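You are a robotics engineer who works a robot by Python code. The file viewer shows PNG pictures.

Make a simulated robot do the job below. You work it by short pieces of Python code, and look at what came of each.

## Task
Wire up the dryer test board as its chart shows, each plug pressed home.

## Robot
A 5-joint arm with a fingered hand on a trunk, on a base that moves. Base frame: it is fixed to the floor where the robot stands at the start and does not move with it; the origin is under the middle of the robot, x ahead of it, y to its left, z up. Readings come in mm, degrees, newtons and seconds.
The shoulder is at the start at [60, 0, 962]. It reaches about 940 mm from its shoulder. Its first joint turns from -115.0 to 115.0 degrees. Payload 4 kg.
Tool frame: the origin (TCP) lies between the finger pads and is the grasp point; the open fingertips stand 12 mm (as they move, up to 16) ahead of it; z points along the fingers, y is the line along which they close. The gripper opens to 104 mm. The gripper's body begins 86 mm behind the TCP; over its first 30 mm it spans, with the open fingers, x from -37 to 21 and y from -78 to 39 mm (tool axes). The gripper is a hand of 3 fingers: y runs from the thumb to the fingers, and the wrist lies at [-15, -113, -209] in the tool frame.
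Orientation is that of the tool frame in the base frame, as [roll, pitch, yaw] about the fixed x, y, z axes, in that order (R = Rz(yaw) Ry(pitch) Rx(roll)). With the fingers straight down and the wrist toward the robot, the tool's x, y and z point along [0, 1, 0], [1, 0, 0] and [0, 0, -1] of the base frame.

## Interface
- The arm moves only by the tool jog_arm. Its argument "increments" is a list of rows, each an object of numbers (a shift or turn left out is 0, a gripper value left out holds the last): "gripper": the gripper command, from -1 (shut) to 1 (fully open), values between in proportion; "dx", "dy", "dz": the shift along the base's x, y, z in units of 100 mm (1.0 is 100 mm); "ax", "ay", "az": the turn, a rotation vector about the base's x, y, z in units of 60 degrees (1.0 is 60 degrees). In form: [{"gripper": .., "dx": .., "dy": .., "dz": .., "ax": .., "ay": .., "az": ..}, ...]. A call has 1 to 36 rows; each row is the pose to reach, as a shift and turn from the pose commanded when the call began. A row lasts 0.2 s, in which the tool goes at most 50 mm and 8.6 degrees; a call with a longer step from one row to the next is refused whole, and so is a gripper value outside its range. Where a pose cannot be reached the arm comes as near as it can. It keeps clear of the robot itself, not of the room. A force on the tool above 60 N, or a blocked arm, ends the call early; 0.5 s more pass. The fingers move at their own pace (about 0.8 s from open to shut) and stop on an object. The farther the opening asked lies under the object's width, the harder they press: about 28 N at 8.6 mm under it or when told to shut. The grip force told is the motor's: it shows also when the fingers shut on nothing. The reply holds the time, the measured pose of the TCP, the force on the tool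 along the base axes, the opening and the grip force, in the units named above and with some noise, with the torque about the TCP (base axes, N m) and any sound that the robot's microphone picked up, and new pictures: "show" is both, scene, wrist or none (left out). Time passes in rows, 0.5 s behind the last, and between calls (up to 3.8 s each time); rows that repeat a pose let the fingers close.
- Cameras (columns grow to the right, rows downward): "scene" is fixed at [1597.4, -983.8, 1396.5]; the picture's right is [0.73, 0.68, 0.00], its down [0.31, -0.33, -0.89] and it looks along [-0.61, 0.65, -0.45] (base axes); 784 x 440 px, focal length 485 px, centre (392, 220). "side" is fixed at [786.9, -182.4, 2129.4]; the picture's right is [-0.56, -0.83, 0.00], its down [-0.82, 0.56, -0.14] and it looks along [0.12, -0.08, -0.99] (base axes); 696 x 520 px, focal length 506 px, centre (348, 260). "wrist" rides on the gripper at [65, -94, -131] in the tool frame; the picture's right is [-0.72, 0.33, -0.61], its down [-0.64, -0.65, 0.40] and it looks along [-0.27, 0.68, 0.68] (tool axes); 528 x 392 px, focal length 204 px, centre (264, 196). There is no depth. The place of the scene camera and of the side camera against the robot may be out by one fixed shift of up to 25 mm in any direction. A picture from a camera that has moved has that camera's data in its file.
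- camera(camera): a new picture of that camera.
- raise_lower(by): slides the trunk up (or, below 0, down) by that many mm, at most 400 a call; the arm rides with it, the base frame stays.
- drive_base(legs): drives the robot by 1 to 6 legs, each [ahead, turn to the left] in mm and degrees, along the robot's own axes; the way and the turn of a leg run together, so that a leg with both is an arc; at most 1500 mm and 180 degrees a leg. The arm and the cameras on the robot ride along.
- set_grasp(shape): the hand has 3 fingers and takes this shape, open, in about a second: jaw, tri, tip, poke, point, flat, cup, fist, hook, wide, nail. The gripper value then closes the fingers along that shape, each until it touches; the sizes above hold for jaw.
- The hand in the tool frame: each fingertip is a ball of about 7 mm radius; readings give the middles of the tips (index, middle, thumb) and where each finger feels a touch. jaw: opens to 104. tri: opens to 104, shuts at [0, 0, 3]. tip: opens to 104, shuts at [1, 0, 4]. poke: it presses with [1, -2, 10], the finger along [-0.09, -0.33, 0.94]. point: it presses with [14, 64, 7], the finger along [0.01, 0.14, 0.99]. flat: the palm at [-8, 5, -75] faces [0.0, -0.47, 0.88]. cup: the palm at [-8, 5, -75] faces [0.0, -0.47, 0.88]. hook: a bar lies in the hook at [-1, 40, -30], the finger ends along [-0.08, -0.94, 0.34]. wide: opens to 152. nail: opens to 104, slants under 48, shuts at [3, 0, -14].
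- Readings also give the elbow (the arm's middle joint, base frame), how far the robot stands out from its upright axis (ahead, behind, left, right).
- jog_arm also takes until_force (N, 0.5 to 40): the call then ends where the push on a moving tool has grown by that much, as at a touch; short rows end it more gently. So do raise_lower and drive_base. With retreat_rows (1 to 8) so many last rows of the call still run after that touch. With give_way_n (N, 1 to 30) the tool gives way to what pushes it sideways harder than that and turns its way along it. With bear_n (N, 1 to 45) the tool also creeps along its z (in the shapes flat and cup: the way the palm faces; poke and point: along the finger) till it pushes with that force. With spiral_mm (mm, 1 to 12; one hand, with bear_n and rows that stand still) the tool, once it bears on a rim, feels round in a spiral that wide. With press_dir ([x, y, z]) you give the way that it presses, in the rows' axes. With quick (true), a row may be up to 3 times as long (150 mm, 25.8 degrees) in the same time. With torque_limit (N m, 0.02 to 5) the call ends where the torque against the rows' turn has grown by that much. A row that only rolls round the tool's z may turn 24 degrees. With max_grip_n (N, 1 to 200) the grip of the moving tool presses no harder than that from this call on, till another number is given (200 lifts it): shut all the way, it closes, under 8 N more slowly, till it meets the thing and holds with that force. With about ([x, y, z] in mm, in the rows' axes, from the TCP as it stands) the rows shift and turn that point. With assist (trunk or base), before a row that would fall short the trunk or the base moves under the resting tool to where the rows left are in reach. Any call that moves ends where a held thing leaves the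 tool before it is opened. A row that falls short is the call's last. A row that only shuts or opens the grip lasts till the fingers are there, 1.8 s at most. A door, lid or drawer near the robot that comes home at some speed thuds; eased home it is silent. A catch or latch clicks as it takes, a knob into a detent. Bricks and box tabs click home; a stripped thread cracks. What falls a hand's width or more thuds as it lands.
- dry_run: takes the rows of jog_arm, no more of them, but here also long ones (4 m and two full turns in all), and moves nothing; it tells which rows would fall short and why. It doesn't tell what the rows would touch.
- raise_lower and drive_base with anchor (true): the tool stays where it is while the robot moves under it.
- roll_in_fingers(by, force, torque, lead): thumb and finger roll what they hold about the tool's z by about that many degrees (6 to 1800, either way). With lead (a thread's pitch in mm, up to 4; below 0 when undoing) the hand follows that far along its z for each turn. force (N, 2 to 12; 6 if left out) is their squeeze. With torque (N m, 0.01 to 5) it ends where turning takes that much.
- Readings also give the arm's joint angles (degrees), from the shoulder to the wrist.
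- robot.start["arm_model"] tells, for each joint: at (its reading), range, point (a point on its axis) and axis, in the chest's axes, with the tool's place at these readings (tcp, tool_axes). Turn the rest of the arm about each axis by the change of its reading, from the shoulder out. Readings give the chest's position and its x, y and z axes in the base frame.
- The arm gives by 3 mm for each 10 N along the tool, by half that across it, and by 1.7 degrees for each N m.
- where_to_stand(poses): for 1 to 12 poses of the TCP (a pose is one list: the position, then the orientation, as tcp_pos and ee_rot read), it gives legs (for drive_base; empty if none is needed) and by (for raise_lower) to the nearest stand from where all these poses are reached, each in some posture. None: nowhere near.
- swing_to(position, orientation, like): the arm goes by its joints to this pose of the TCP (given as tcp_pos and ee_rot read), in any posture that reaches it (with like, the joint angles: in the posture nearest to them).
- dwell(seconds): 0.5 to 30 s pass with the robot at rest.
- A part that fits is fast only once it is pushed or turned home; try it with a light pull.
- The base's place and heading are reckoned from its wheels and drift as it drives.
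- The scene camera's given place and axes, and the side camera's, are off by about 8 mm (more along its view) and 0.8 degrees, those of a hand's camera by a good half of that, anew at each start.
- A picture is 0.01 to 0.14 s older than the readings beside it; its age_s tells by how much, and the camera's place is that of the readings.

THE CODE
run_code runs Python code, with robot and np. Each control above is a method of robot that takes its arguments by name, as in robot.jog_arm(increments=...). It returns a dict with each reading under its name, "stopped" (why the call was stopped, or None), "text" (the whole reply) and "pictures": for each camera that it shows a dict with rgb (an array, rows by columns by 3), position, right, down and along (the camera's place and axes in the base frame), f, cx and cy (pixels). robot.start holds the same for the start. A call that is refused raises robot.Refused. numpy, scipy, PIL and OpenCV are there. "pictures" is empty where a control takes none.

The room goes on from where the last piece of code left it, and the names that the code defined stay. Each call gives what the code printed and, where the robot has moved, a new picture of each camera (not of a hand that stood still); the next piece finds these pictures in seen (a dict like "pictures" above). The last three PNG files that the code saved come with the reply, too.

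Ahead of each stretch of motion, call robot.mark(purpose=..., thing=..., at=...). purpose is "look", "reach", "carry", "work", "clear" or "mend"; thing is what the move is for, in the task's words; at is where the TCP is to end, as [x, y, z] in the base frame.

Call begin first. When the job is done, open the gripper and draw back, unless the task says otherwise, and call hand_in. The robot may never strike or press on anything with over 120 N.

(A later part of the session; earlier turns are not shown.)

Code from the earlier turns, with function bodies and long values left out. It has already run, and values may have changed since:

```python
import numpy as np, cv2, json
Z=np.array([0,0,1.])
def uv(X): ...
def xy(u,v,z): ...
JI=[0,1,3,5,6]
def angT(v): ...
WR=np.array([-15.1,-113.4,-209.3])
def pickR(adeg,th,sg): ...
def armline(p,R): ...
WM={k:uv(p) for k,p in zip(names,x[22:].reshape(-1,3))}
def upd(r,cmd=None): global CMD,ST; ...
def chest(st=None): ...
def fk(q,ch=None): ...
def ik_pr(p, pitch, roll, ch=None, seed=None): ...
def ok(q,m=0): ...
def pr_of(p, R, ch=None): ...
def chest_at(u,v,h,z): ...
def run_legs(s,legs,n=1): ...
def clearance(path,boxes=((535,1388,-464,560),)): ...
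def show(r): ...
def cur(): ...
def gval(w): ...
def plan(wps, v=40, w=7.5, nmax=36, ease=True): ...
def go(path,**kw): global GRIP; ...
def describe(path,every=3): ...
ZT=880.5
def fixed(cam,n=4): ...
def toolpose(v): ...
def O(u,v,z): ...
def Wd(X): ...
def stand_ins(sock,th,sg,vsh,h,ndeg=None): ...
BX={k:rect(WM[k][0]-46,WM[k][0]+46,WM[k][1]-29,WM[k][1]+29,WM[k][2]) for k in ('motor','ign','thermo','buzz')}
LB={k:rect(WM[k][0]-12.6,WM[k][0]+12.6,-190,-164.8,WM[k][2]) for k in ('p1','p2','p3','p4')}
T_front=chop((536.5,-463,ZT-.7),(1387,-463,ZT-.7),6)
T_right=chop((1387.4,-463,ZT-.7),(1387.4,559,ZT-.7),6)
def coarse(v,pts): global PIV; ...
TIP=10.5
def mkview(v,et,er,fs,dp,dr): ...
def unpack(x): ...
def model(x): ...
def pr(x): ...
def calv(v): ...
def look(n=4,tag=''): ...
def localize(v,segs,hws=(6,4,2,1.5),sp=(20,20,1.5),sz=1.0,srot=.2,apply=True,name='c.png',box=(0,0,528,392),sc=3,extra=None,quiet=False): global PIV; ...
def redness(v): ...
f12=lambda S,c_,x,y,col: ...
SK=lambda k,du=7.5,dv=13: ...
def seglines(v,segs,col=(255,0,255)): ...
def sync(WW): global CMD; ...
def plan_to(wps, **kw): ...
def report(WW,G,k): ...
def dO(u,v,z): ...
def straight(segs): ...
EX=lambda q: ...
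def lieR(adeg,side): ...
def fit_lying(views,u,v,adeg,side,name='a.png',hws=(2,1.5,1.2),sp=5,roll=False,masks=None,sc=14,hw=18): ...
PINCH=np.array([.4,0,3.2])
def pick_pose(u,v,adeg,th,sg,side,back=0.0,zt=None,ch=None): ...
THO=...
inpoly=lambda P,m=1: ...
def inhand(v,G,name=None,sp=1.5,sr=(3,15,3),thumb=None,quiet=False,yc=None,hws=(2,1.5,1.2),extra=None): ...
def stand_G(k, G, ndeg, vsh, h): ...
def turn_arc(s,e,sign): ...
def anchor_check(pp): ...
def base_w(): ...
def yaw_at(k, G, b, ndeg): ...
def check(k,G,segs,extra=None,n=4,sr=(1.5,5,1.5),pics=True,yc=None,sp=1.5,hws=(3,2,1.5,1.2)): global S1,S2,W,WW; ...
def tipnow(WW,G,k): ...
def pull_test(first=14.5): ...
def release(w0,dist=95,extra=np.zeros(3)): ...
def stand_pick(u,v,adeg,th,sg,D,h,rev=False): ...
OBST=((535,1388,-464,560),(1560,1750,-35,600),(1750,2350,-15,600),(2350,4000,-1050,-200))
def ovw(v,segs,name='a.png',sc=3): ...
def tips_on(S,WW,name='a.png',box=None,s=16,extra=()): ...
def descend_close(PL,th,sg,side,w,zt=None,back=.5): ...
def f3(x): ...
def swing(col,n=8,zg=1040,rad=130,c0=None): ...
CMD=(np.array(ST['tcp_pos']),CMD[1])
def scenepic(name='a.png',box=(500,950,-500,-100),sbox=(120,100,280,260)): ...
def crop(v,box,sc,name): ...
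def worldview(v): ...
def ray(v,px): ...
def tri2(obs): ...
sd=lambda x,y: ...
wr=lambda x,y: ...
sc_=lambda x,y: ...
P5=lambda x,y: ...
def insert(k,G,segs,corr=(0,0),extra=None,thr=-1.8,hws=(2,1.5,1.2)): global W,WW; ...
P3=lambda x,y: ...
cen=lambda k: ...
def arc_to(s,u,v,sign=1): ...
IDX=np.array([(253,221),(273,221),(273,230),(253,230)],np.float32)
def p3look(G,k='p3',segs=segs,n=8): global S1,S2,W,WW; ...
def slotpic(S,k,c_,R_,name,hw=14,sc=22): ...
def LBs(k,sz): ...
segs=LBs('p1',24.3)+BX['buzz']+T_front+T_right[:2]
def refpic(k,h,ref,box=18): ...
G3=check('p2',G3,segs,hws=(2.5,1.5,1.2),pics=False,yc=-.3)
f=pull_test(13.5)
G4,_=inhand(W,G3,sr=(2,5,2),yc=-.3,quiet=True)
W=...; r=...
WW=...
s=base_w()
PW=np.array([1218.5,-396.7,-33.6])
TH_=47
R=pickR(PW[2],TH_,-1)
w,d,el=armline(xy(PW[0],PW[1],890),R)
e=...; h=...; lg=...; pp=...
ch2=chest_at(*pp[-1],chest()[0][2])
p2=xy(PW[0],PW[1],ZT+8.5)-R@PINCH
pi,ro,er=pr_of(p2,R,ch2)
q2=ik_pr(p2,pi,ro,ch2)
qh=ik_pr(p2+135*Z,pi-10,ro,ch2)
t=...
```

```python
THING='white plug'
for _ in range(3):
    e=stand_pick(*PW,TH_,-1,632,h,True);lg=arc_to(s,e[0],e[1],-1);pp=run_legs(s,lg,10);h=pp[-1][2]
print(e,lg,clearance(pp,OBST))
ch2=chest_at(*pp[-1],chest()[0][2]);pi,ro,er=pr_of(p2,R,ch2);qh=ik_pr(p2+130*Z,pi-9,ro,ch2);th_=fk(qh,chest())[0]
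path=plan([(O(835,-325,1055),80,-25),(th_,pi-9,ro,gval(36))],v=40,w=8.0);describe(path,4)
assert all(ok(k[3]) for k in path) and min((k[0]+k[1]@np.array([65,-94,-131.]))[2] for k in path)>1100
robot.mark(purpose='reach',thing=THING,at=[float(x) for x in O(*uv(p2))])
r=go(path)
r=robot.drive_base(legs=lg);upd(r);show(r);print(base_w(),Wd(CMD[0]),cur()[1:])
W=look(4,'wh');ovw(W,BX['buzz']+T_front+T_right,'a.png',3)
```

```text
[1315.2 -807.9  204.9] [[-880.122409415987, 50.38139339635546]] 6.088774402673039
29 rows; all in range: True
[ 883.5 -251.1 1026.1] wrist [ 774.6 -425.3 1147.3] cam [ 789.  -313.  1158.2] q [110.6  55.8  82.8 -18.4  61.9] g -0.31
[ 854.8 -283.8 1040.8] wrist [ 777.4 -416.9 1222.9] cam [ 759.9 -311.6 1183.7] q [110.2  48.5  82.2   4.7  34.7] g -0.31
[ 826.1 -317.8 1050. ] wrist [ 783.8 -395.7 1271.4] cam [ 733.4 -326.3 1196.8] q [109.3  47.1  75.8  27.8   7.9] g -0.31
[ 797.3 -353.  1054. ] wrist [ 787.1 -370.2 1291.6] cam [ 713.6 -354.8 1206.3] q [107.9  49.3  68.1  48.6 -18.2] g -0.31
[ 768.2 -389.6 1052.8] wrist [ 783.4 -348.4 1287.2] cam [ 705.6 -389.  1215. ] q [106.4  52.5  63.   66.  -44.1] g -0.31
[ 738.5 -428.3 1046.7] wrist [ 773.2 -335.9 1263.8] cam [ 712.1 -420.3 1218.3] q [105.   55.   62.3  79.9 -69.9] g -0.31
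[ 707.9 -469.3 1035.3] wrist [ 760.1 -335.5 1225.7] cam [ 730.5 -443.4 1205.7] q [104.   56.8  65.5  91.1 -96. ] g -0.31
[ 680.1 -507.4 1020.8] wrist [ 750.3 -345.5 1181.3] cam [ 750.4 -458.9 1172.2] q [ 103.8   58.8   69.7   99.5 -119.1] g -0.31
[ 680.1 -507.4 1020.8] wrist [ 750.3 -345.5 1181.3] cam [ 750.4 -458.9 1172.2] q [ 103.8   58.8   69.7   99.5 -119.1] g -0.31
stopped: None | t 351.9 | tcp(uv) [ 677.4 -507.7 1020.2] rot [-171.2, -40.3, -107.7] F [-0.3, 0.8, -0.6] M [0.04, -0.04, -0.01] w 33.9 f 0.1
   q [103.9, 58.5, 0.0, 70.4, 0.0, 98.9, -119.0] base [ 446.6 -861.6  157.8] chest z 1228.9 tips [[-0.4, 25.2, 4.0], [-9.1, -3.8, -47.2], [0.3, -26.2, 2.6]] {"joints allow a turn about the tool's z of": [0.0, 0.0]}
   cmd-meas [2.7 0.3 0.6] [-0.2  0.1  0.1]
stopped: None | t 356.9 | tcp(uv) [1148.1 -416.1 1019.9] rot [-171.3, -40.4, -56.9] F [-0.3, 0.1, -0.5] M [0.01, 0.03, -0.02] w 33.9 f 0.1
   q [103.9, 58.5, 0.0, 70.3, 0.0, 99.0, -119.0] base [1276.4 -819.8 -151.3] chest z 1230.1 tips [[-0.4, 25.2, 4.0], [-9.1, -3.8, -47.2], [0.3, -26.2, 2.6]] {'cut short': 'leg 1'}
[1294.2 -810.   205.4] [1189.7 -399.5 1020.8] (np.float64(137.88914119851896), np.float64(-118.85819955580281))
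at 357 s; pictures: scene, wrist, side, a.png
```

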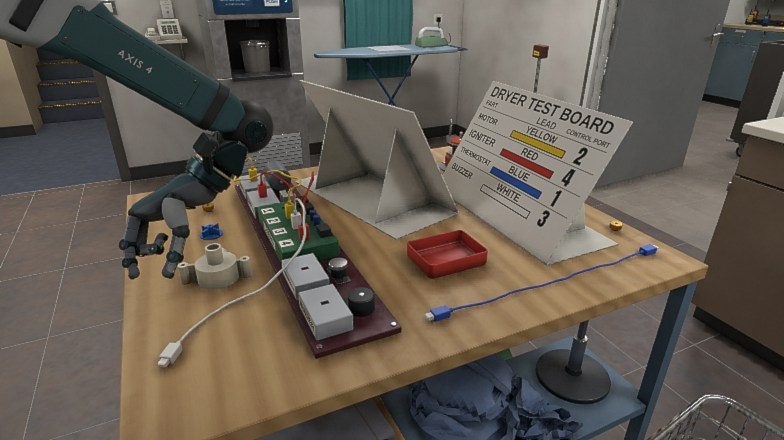

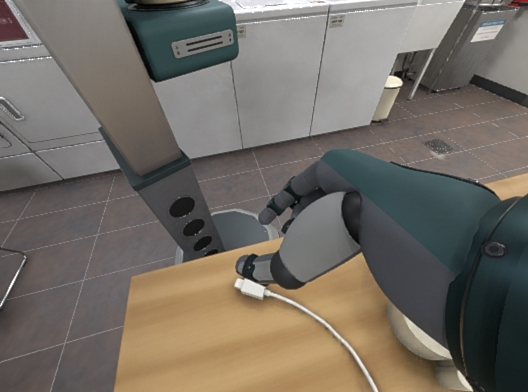

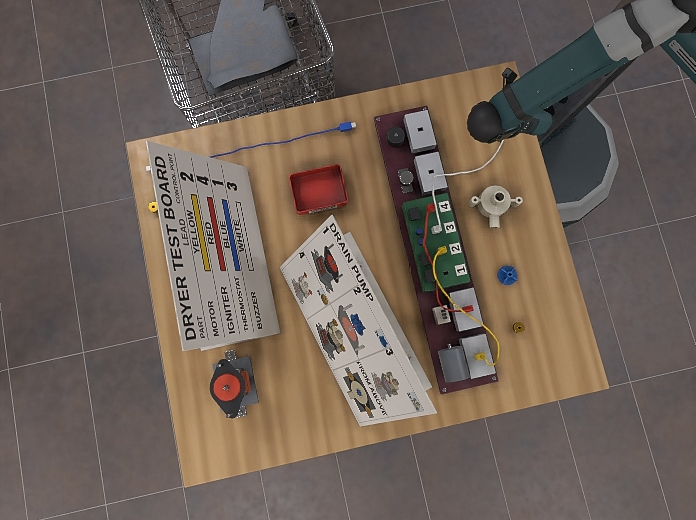

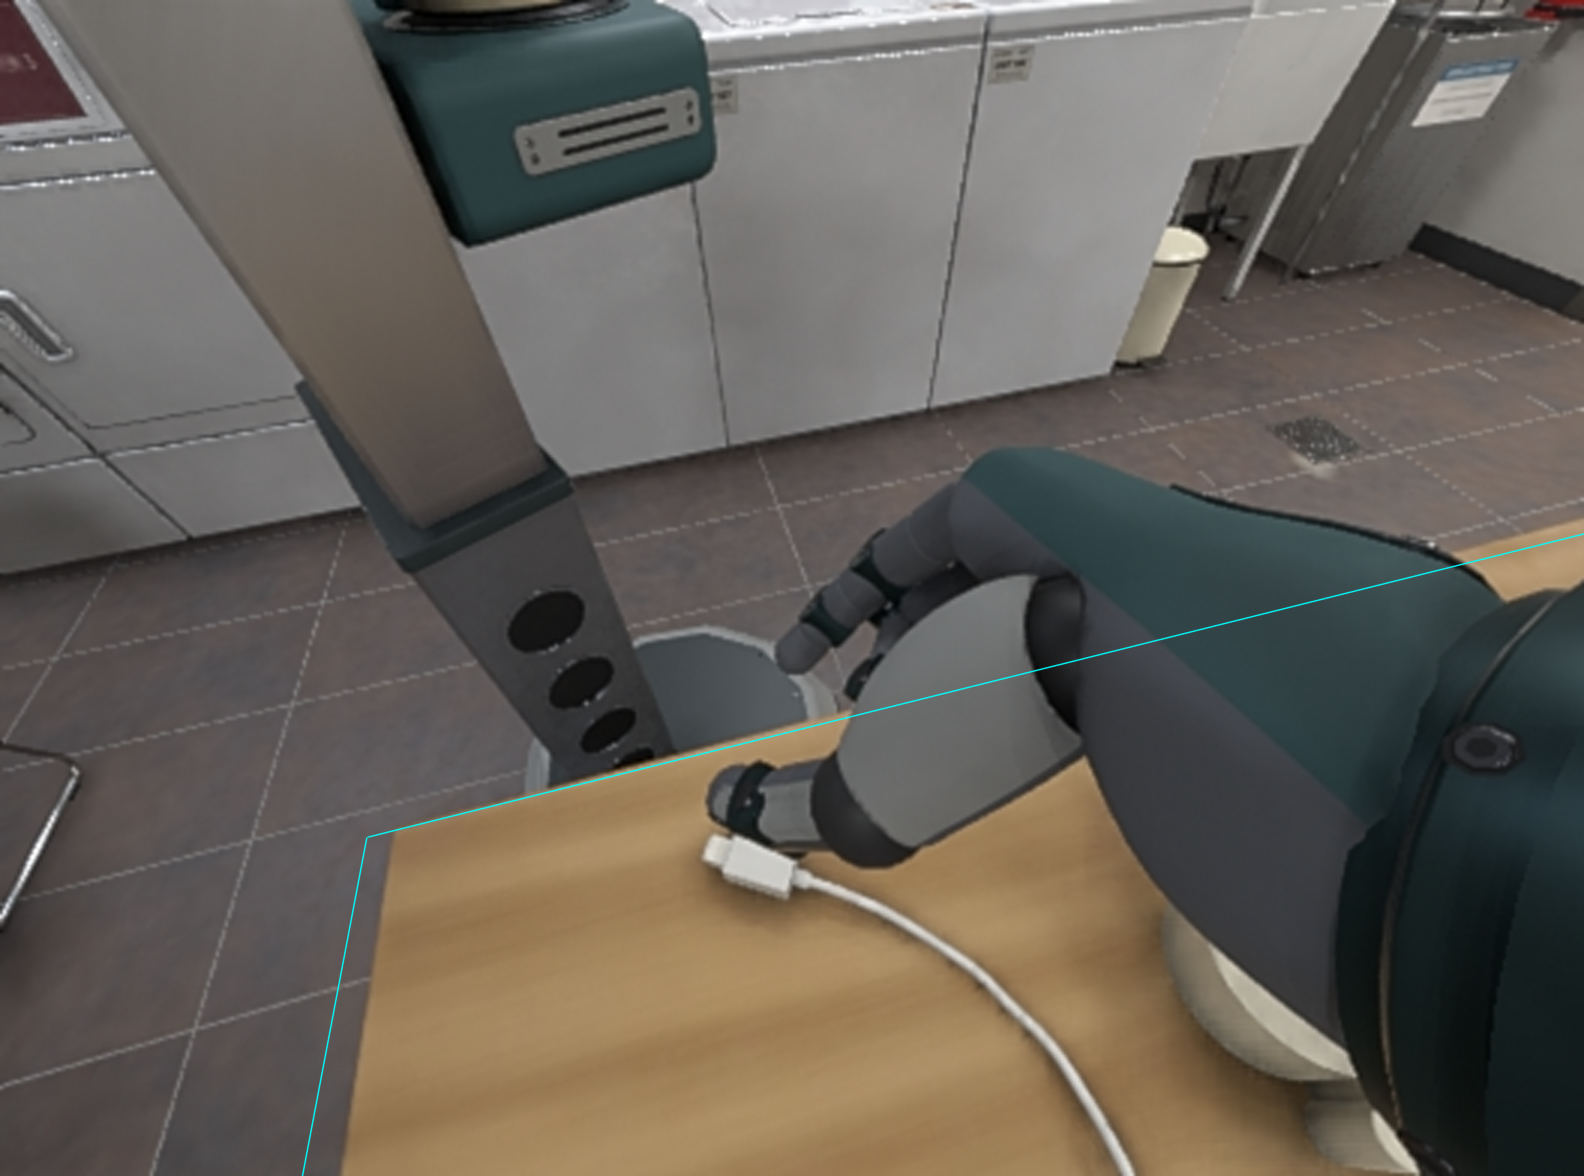

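```python
print(r['text'])
coarse(W,[((1388,-463.5,880),P3(395,829)),((PW[0],PW[1],889),P3(757,867))])
WW=localize(W,T_front+T_right[:2],hws=(5,3,2,1.5),sp=(8,8,1.5),name='c.png',sz=1);print(base_w())
PW2=fit_lying([WW],*PW,False,name='a.png',hw=24,sc=12,masks=[inpoly(THO)])[0]
for th in (43,47,50):
    p,pi,ro,e=pick_pose(*PW2[:3],th,-1,False);print(th,Wd(p),pi,ro,e,ik_pr(p,pi,ro)[JI])
```

```text
time: 356.9
tcp_pos: [918.6, -804.7, 1019.9]
ee_rot: [-171.3, -40.4, -56.9]
wrist_force: [-0.3, 0.1, -0.5]
moment: [0.01, 0.03, -0.02]
grip_width: 33.9
finger_force: 0.1
shape: tip
fingertips: [[-0.4, 25.2, 4.0], [-9.1, -3.8, -47.2], [0.3, -26.2, 2.6]]
joint angles: [103.9, 58.5, 0.0, 70.3, 0.0, 99.0, -119.0]
elbow: [866.3, -925.5, 1375.0]
trunk travel left (down, up): [-743.0, 247.0]
robot x, y, heading: [891.0, -1228.0, -172.5]
stands out: [286.0, 286.0, 326.0, 653.0]
chest position: [891.5, -1227.4, 1230.1]
chest axes: [[-0.9916, -0.129, 0.0], [0.129, -0.9916, 0.0001], [-0.0001, 0.0001, 1.0]]
cut short: leg 1
coarse [-11.9  -2.9   0.1] 0.2835878279330585
localize [-0.33, -1.53, 0.56, -0.01, -0.18, -0.09, -0.01] sd [0.96, 0.72, 0.22, 1.0] rms 0.18 99
[1301.7 -807.5  204.7]
lying [1217.2 -395.3  -31.7   -0.     0.    -0.1] sd [0.2 0.2 0.5 0.5 0.4 0.5] rms 0.11 48
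43 [1215.1 -394.   891.2] 144.25405484056168 -123.50131039003617 [-0.1  0.5 -0.8] [ 105.4   80.5   52.7  101.  -123.5]
47 [1215. -394.  891.] 146.95981441721983 -120.96451763240704 [-0.3  1.4 -2.2] [ 105.4   83.9   47.4  105.6 -121. ]
50 [1214.9 -393.9  890.9] 149.03979833975876 -119.02186808508233 [-0.4  1.9 -3.3] [ 105.3   86.8   42.9  109.4 -119. ]
at 357 s; pictures: c.png, a.png
```

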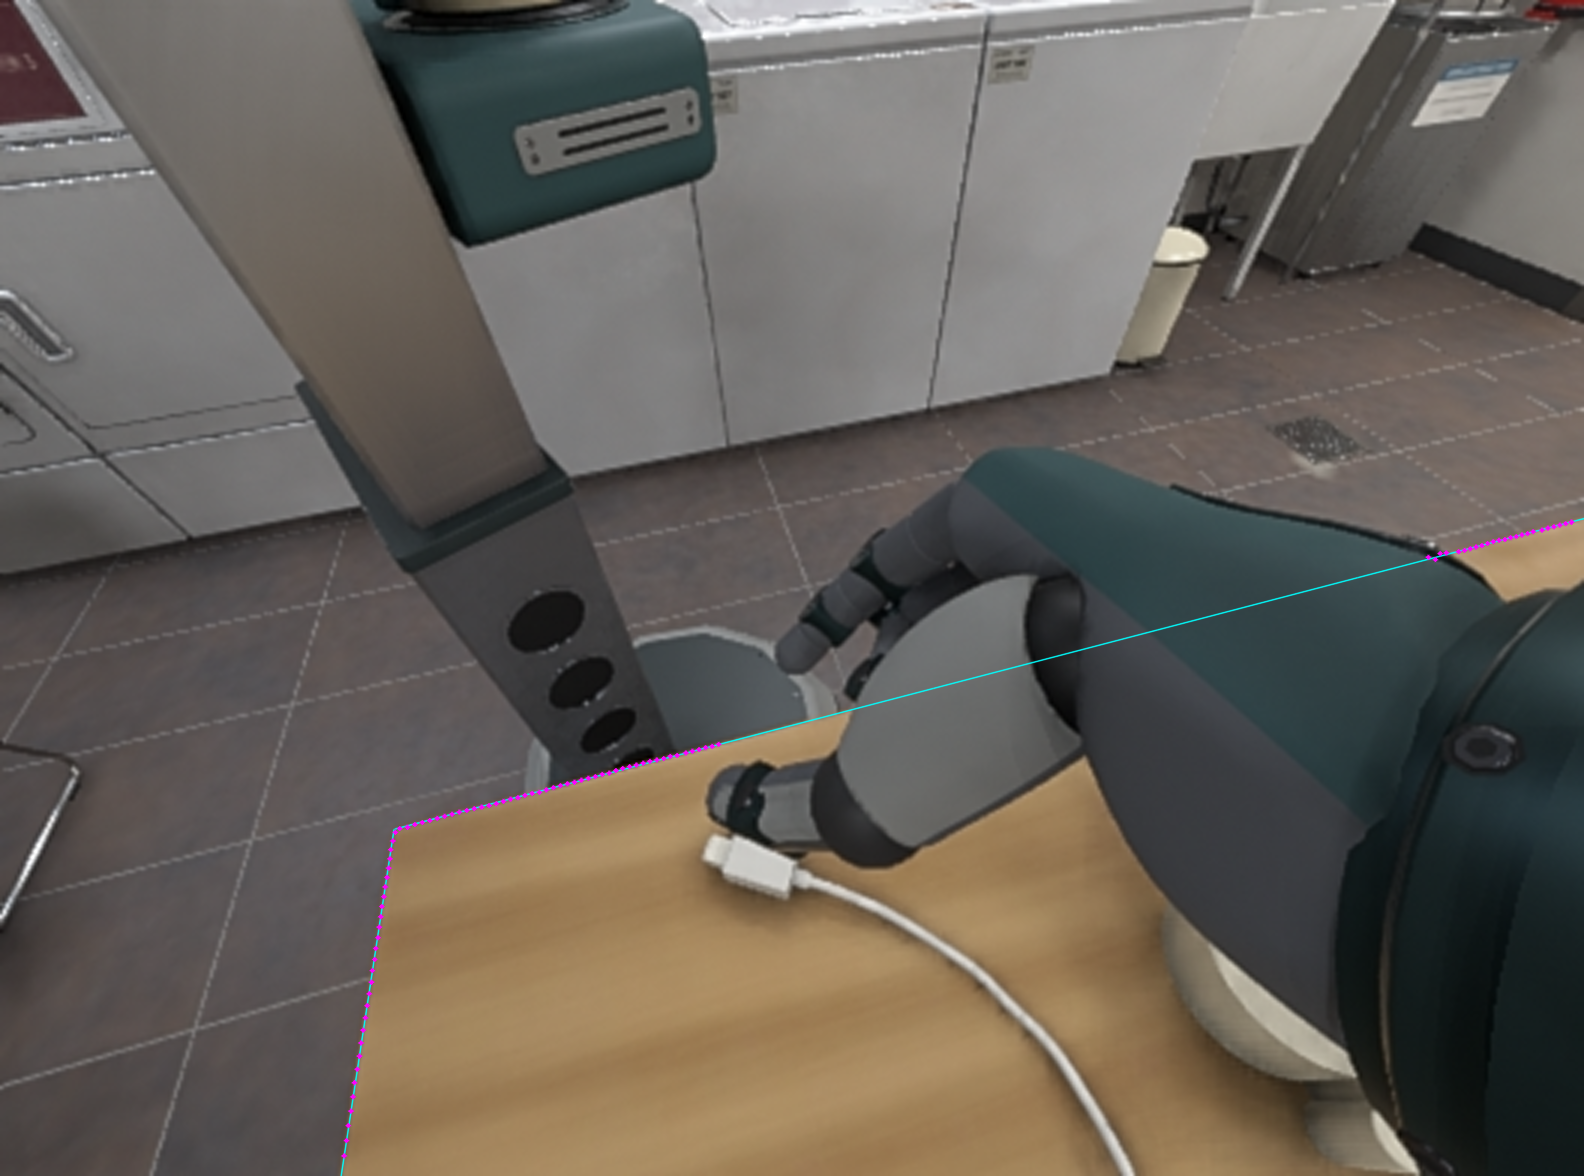

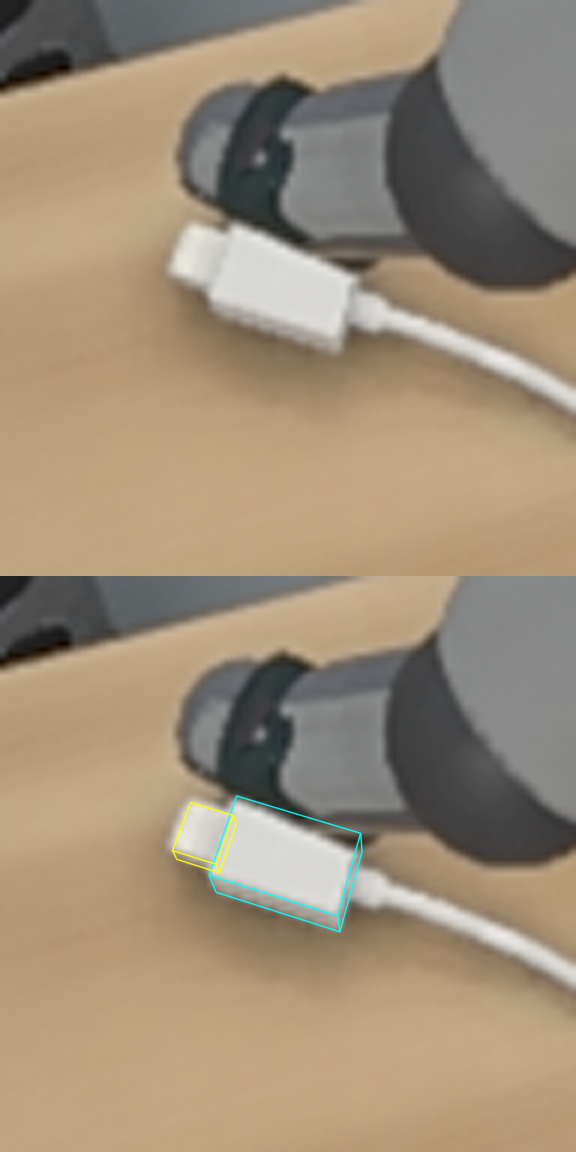

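```python
TH_=46;PW=np.array([1217.4,-395.6,-32.7]);sync(WW)
p,pi,ro,e=pick_pose(*PW,TH_,-1,False,zt=ZT+8.3,back=.5)
path=plan([(p+60*Z,pi-2,ro),(p+19*Z,pi,ro)],v=25,w=4);r=go(path,until_force=None) if False else go(path)
W=look(4,'wh2');WW=localize(W,T_front+T_right[:2],hws=(4,2,1.5),sp=(4,4,.5),name='c.png',sz=1.5)
S2=fixed('scene',4)
PW2=fit_lying([WW],*PW,False,name='a.png',hw=24,sc=12,masks=[inpoly(THO)])[0];print(uv(toolpose(WW)[0]),Wd(CMD[0]))
tips_on(S2,WW,'b.png',s=8)
```

```text
stopped: None | t 359.0 | tcp(uv) [1161.3 -413.2  909.4] rot [179.5, -45.3, -50.9] F [-1.4, -0.4, -0.1] M [-0.01, -0.04, 0.0] w 33.9 f 0.1
   q [105.6, 80.0, 0.0, 51.6, 0.0, 104.6, -121.1] base [1276.5 -819.7 -151.3] chest z 1230.1 tips [[-0.4, 25.2, 4.0], [-9.1, -3.8, -47.2], [0.3, -26.2, 2.6]] {"joints allow a turn about the tool's z of": [0.0, 0.0]}
   cmd-meas [-0.6 -0.1 -0.5] [-0.2 -0.1  0.2]
localize [0.18, 0.39, -0.01, 0.03, -0.2, -0.11, 0.0] sd [1.39, 1.32, 0.22, 1.33] rms 0.12 126
lying [1217.5 -396.   -31.5    0.3   -0.1   -0.2] sd [0.1 0.4 0.8 0.5 0.5 0.5] rms 0.24 60
[1214.6 -393.6  909.1] [1214.6 -394.3  909.7]
at 359 s; pictures: scene, wrist, side, c.png, a.png, b.png
```

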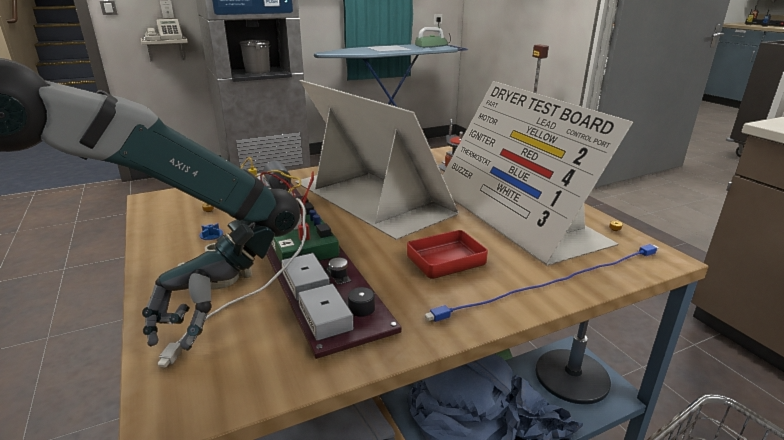

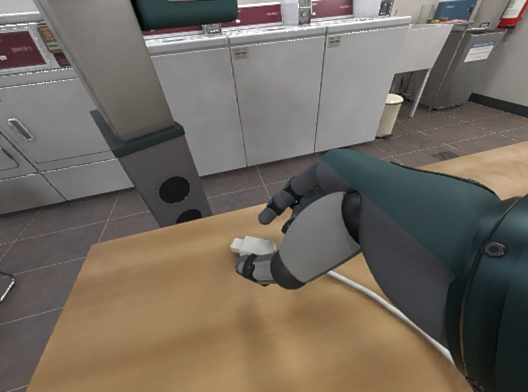

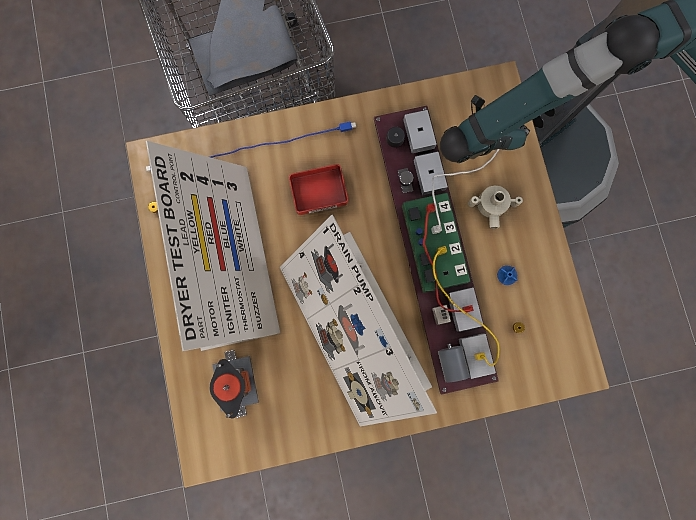

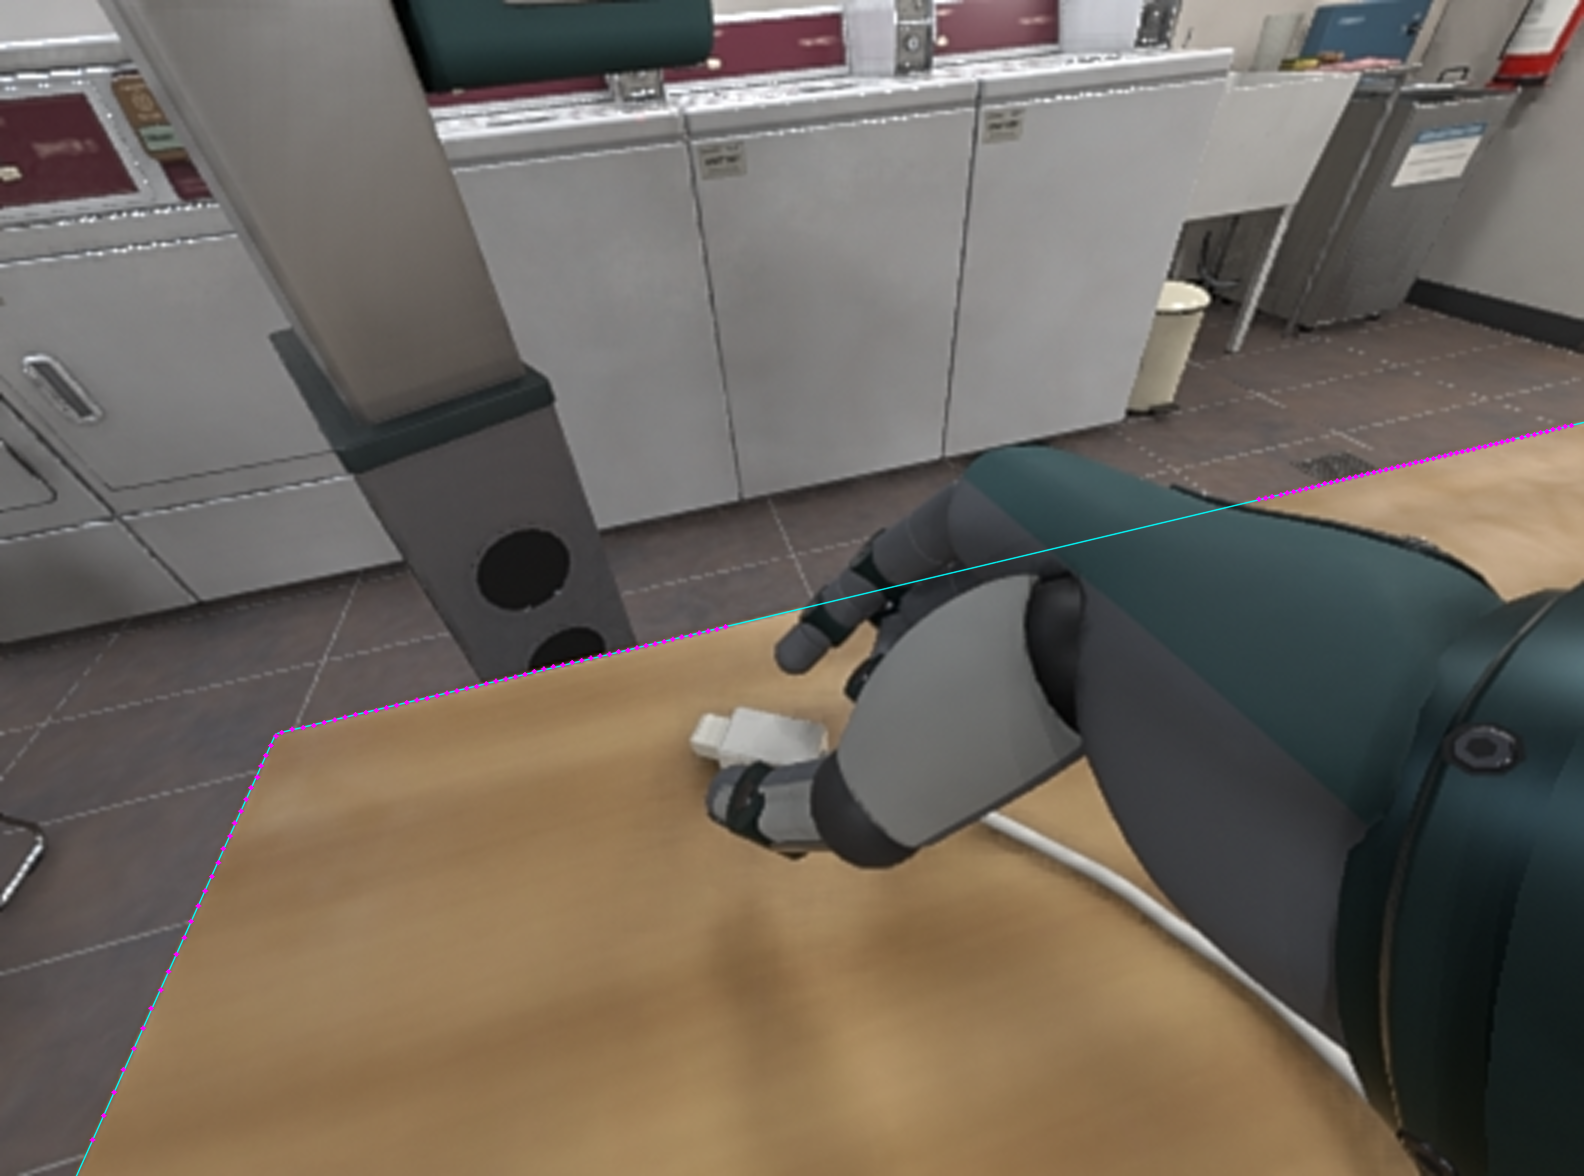

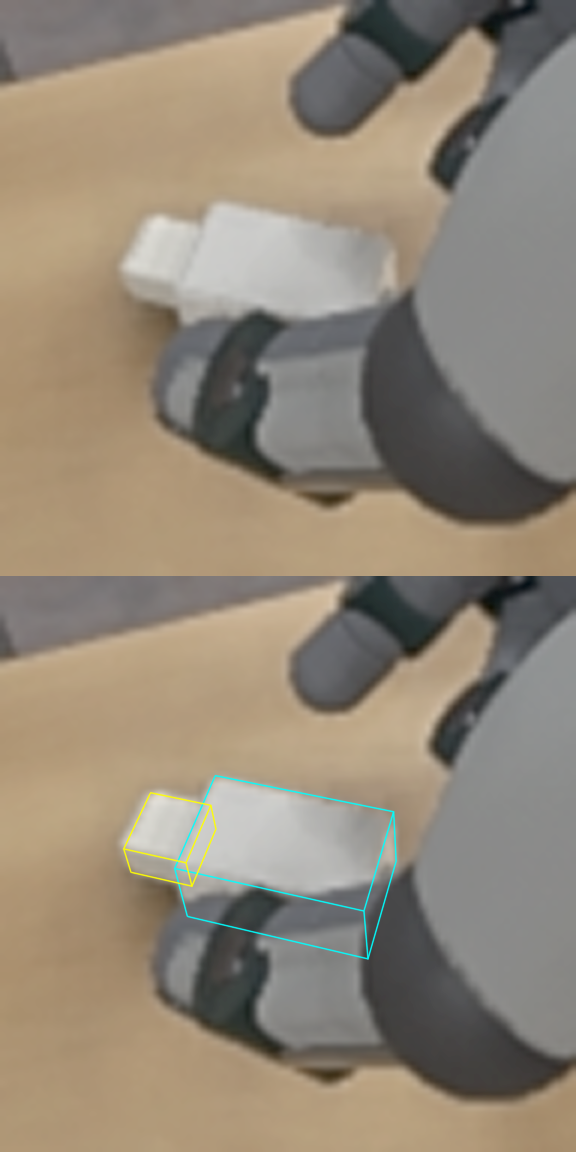

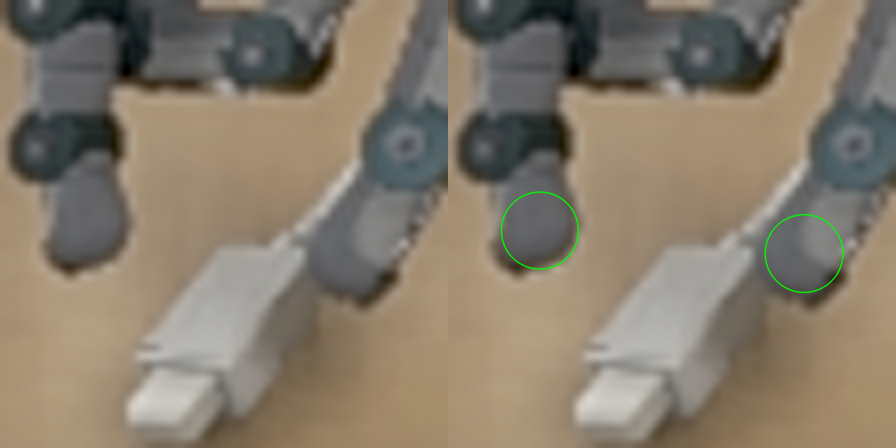

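```python
PW=np.array([1217.5,-396.0,-32.2])
r=descend_close(PW,TH_,-1,False,17,zt=ZT+8.3)
W=look(4,'wc');WW=localize(W,T_front+T_right[:2],hws=(3,2,1.5),sp=(2,2,.3),name=None,sz=1.5)
pw,Rw=toolpose(WW);print(uv(pw))
G0=(Rw.T@(xy(PW[0],PW[1],ZT+6.9)-pw),Rw.T@lieR(PW[2],False));print(G0)
Gw,im=inhand(W,G0,name='b.png',sr=(5,10,5),extra=inpoly(IDX,0))
print(stand_G('buzz',Gw,0,-772,152))
```

```text
to [1214.9 -394.4  890.7] from [1214.6 -393.6  909.1] [-0.2  1.  -1.5]
stopped: stopped in row 7: the force on the tool changed by as much as was asked; the commanded pose now lies on the row's line, as far along as the tool got | t 361.1 | tcp(uv) [1161.8 -414.2  891.2] rot [178.9, -45.2, -50.4] F [0.6, -0.2, 1.4] M [-0.01, -0.04, 0.0] w 34.2 f 0.0
   q [105.6, 82.4, 0.0, 49.6, 0.0, 104.2, -121.5] base [1276.5 -819.7 -151.3] chest z 1230.1 tips [[-0.4, 25.2, 4.0], [-9.1, -3.8, -47.2], [1.4, -26.3, 3.3]] {'touch': [None, None, [-4.7, -28.6, 12.7]], "joints allow a turn about the tool's z of": [0.0, 0.0], 'stopped in row 7': "the force on the tool changed by as much as was asked; the commanded pose now lies on the row's line, as far along as the tool got"}
   cmd-meas [-0.8  0.9 -1.3] [ 0.  -0.1  0.1]
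stopped: None | t 362.9 | tcp(uv) [1161.9 -414.3  893.4] rot [179.0, -45.1, -50.5] F [-0.5, -0.1, 0.6] M [0.01, 0.02, -0.01] w 17.0 f 27.9
   q [105.8, 82.2, 0.0, 50.0, 0.0, 104.1, -121.6] base [1276.5 -819.7 -151.3] chest z 1230.1 tips [[1.4, 12.8, 3.4], [-9.1, -3.0, -55.6], [1.4, -13.3, 1.6]] {'mean force': [0.03, 0.09, 0.1], 'touch': [[0.7, 10.6, 3.2], None, [0.8, -7.9, 2.7]], "joints allow a turn about the tool's z of": [0.0, 0.0]}
   cmd-meas [-0.1  0.1 -1.7] [-0.1 -0.1  0. ]
localize [0.84, -0.17, -0.02, -0.61, -0.16, -0.07, 0.01] sd [1.13, 1.08, 0.19, 0.99] rms 0.12 130
[1216.6 -395.8  892.6]
(array([-3.1, -0.4,  4.2]), array([[ 0.7, -0. ,  0.7],
       [-0. , -1. ,  0. ],
       [ 0.7, -0. , -0.7]]))
in hand: centre [-2.7  0.5  6.1] tilt 45.2 axis y -0.7 spin -1.6 change [ 0.4  1.   1.8 -2.3  0.2 -1. ] sd [0.2 0.3 0.5 1.2 1.1 0.9] rms 0.26 56
(array([ 669.4, -800.2,  152. ]), np.float64(687.8039045884683))
at 363 s; pictures: scene, wrist, side, b.png
```

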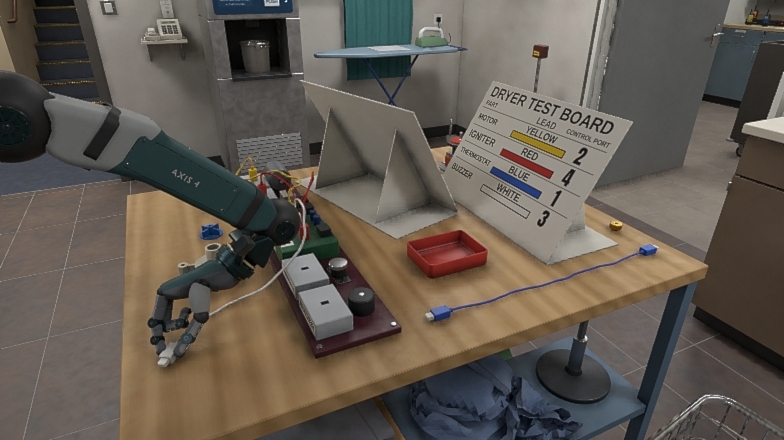

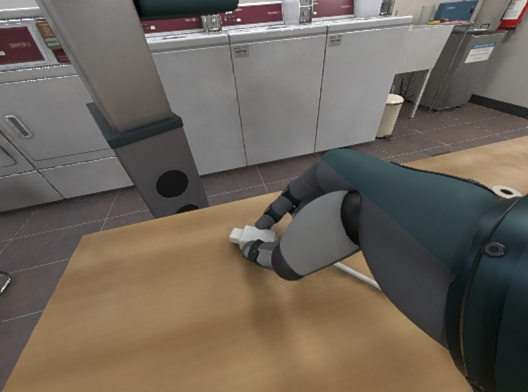

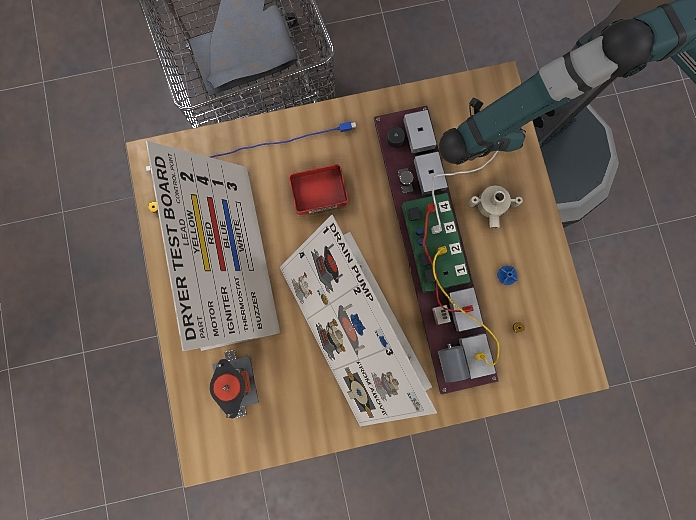

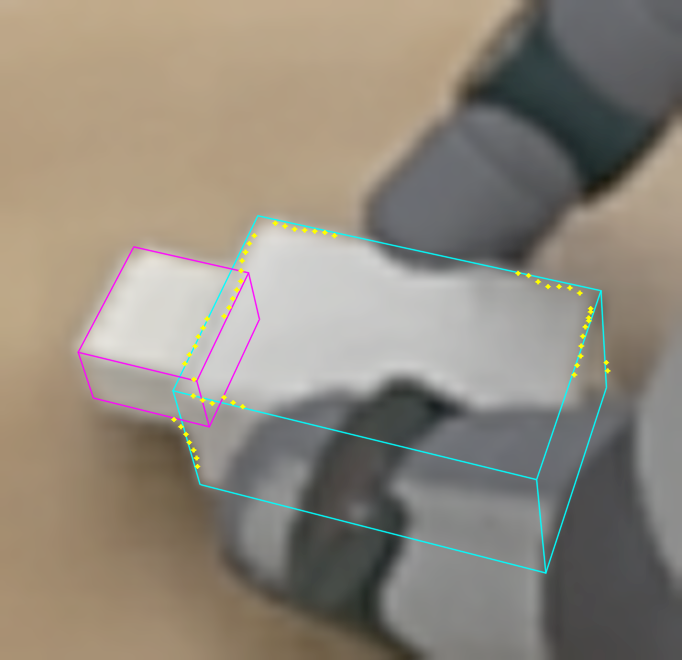

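```python
THING='white plug to the buzzer'
p0,pi0,ro0=cur()
path=plan_to([(O(1213,-390,925),pi0-1,ro0),(O(1190,-330,1060),110,-98),(O(1140,-195,1185),48,-55)],v=30,w=8);describe(path,3)
s=base_w();lg=arc_to(s,700,-788);pp=run_legs(s,lg,10);print(s,lg,pp[-1],clearance(pp,OBST))
q=path[-1][3]
for b in [s]+list(pp[1::2]):
    t,Rr=fk(q,chest_at(*b,chest()[0][2]))[:2];print(uv(t),uv(t+Rr@WR),uv(Rr@Gw[1][:,0]),np.linalg.norm(uv(t)-[988,-141,960]).round())
assert all(ok(k[3]) for k in path)
robot.mark(purpose='carry',thing=THING,at=[float(x) for x in O(WM['buzz'][0],WM['buzz'][1],970)])
r=go(path)
W=look(4,'wl');Gw,im=inhand(W,Gw,name='b.png',sr=(5,10,5),extra=inpoly(IDX,0));print(stand_G('buzz',Gw,0,-760,152))
ovw(W,BX['thermo']+BX['buzz']+T_right,'a.png',3)
```

```text
18 rows; all in range: True
[1161.  -412.4  906. ] wrist [1080.4 -233.8 1042. ] cam [1167.9 -306.3 1043.6] q [ 105.4   80.5   51.   104.5 -121.4] g -1.00
[1150.1 -388.9  987.7] wrist [1074.  -239.7 1157.6] cam [1157.  -316.4 1145.6] q [ 104.7   64.4   62.9   96.8 -114.7] g -1.00
[1136.3 -359.5 1045.9] wrist [1073.8 -266.2 1256.4] cam [1143.3 -348.2 1219.3] q [ 104.1   50.1   73.1   81.7 -101.3] g -1.00
[1119.9 -323.7 1097.1] wrist [1076.8 -295.3 1330. ] cam [1127.5 -372.6 1263.8] q [103.7  39.4  79.5  66.7 -88.2] g -1.00
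[1102.2 -284.5 1141.6] wrist [1082. -324. 1376.] cam [1108.6 -384.6 1283.6] q [103.5  31.6  84.8  50.1 -75. ] g -1.00
[1083.2 -242.2 1174. ] wrist [1087.3 -346.8 1388.3] cam [1085.9 -380.2 1279.7] q [103.4  27.   89.9  30.5 -61.7] g -1.00
[1073.2 -219.9 1184.1] wrist [1089.2 -354.2 1380.6] cam [1073.1 -371.4 1269.4] q [103.4  26.3  92.4  19.4 -55. ] g -1.00
[1301.  -807.6  204.7] [[623.4601461658281, -53.1734368197549]] [ 700.  -788.   151.5] -10.265188843780322
[1139.3 -195.1 1184.1] [1145.5 -329.8 1380.9] [ 0.  -0.2 -1. ] 276.0
[1137.6 -217.2 1184.1] [1118.9 -350.6 1380.9] [-0.  -0.2 -1. ] 280.0
[1132.  -238.5 1184.1] [1089.  -366.3 1380.9] [-0.1 -0.2 -1. ] 284.0
[1122.4 -258.5 1184.1] [1056.6 -376.1 1380.9] [-0.1 -0.2 -1. ] 287.0
[1109.4 -276.3 1184.1] [1023.  -379.7 1380.9] [-0.2 -0.2 -1. ] 289.0
[1093.3 -291.4 1184.1] [ 989.3 -377.1 1380.9] [-0.2 -0.1 -1. ] 290.0
stopped: None | t 367.0 | tcp(uv) [1075.2 -218.4 1183.9] rot [-170.3, 33.2, -139.4] F [-0.9, -0.3, -0.6] M [-0.03, 0.01, 0.0] w 17.0 f 28.1
   q [103.6, 26.1, 0.0, 92.5, 0.0, 19.4, -55.1] base [1276.5 -819.5 -151.3] chest z 1230.1 tips [[0.7, 14.7, 2.9], [-8.7, -1.8, -58.6], [0.1, -11.8, 2.0]] {'touch': [[1.4, 10.4, 3.3], None, [-0.2, -7.5, 2.4]], "joints allow a turn about the tool's z of": [0.0, 0.0]}
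   cmd-meas [-2.  -1.5  0.2] [0.2 0.1 0.2]
in hand: centre [-3.   0.8  5.3] tilt 38.6 axis y -6.2 spin 1.4 change [-0.3  0.2 -0.8  5.9  6.1 -2.1] sd [0.2 0.3 0.4 1.3 1.1 1. ] rms 0.23 56
(array([ 724.7, -788.2,  152. ]), np.float64(618.8958735649117))
at 367 s; pictures: scene, wrist, side, b.png, a.png
```

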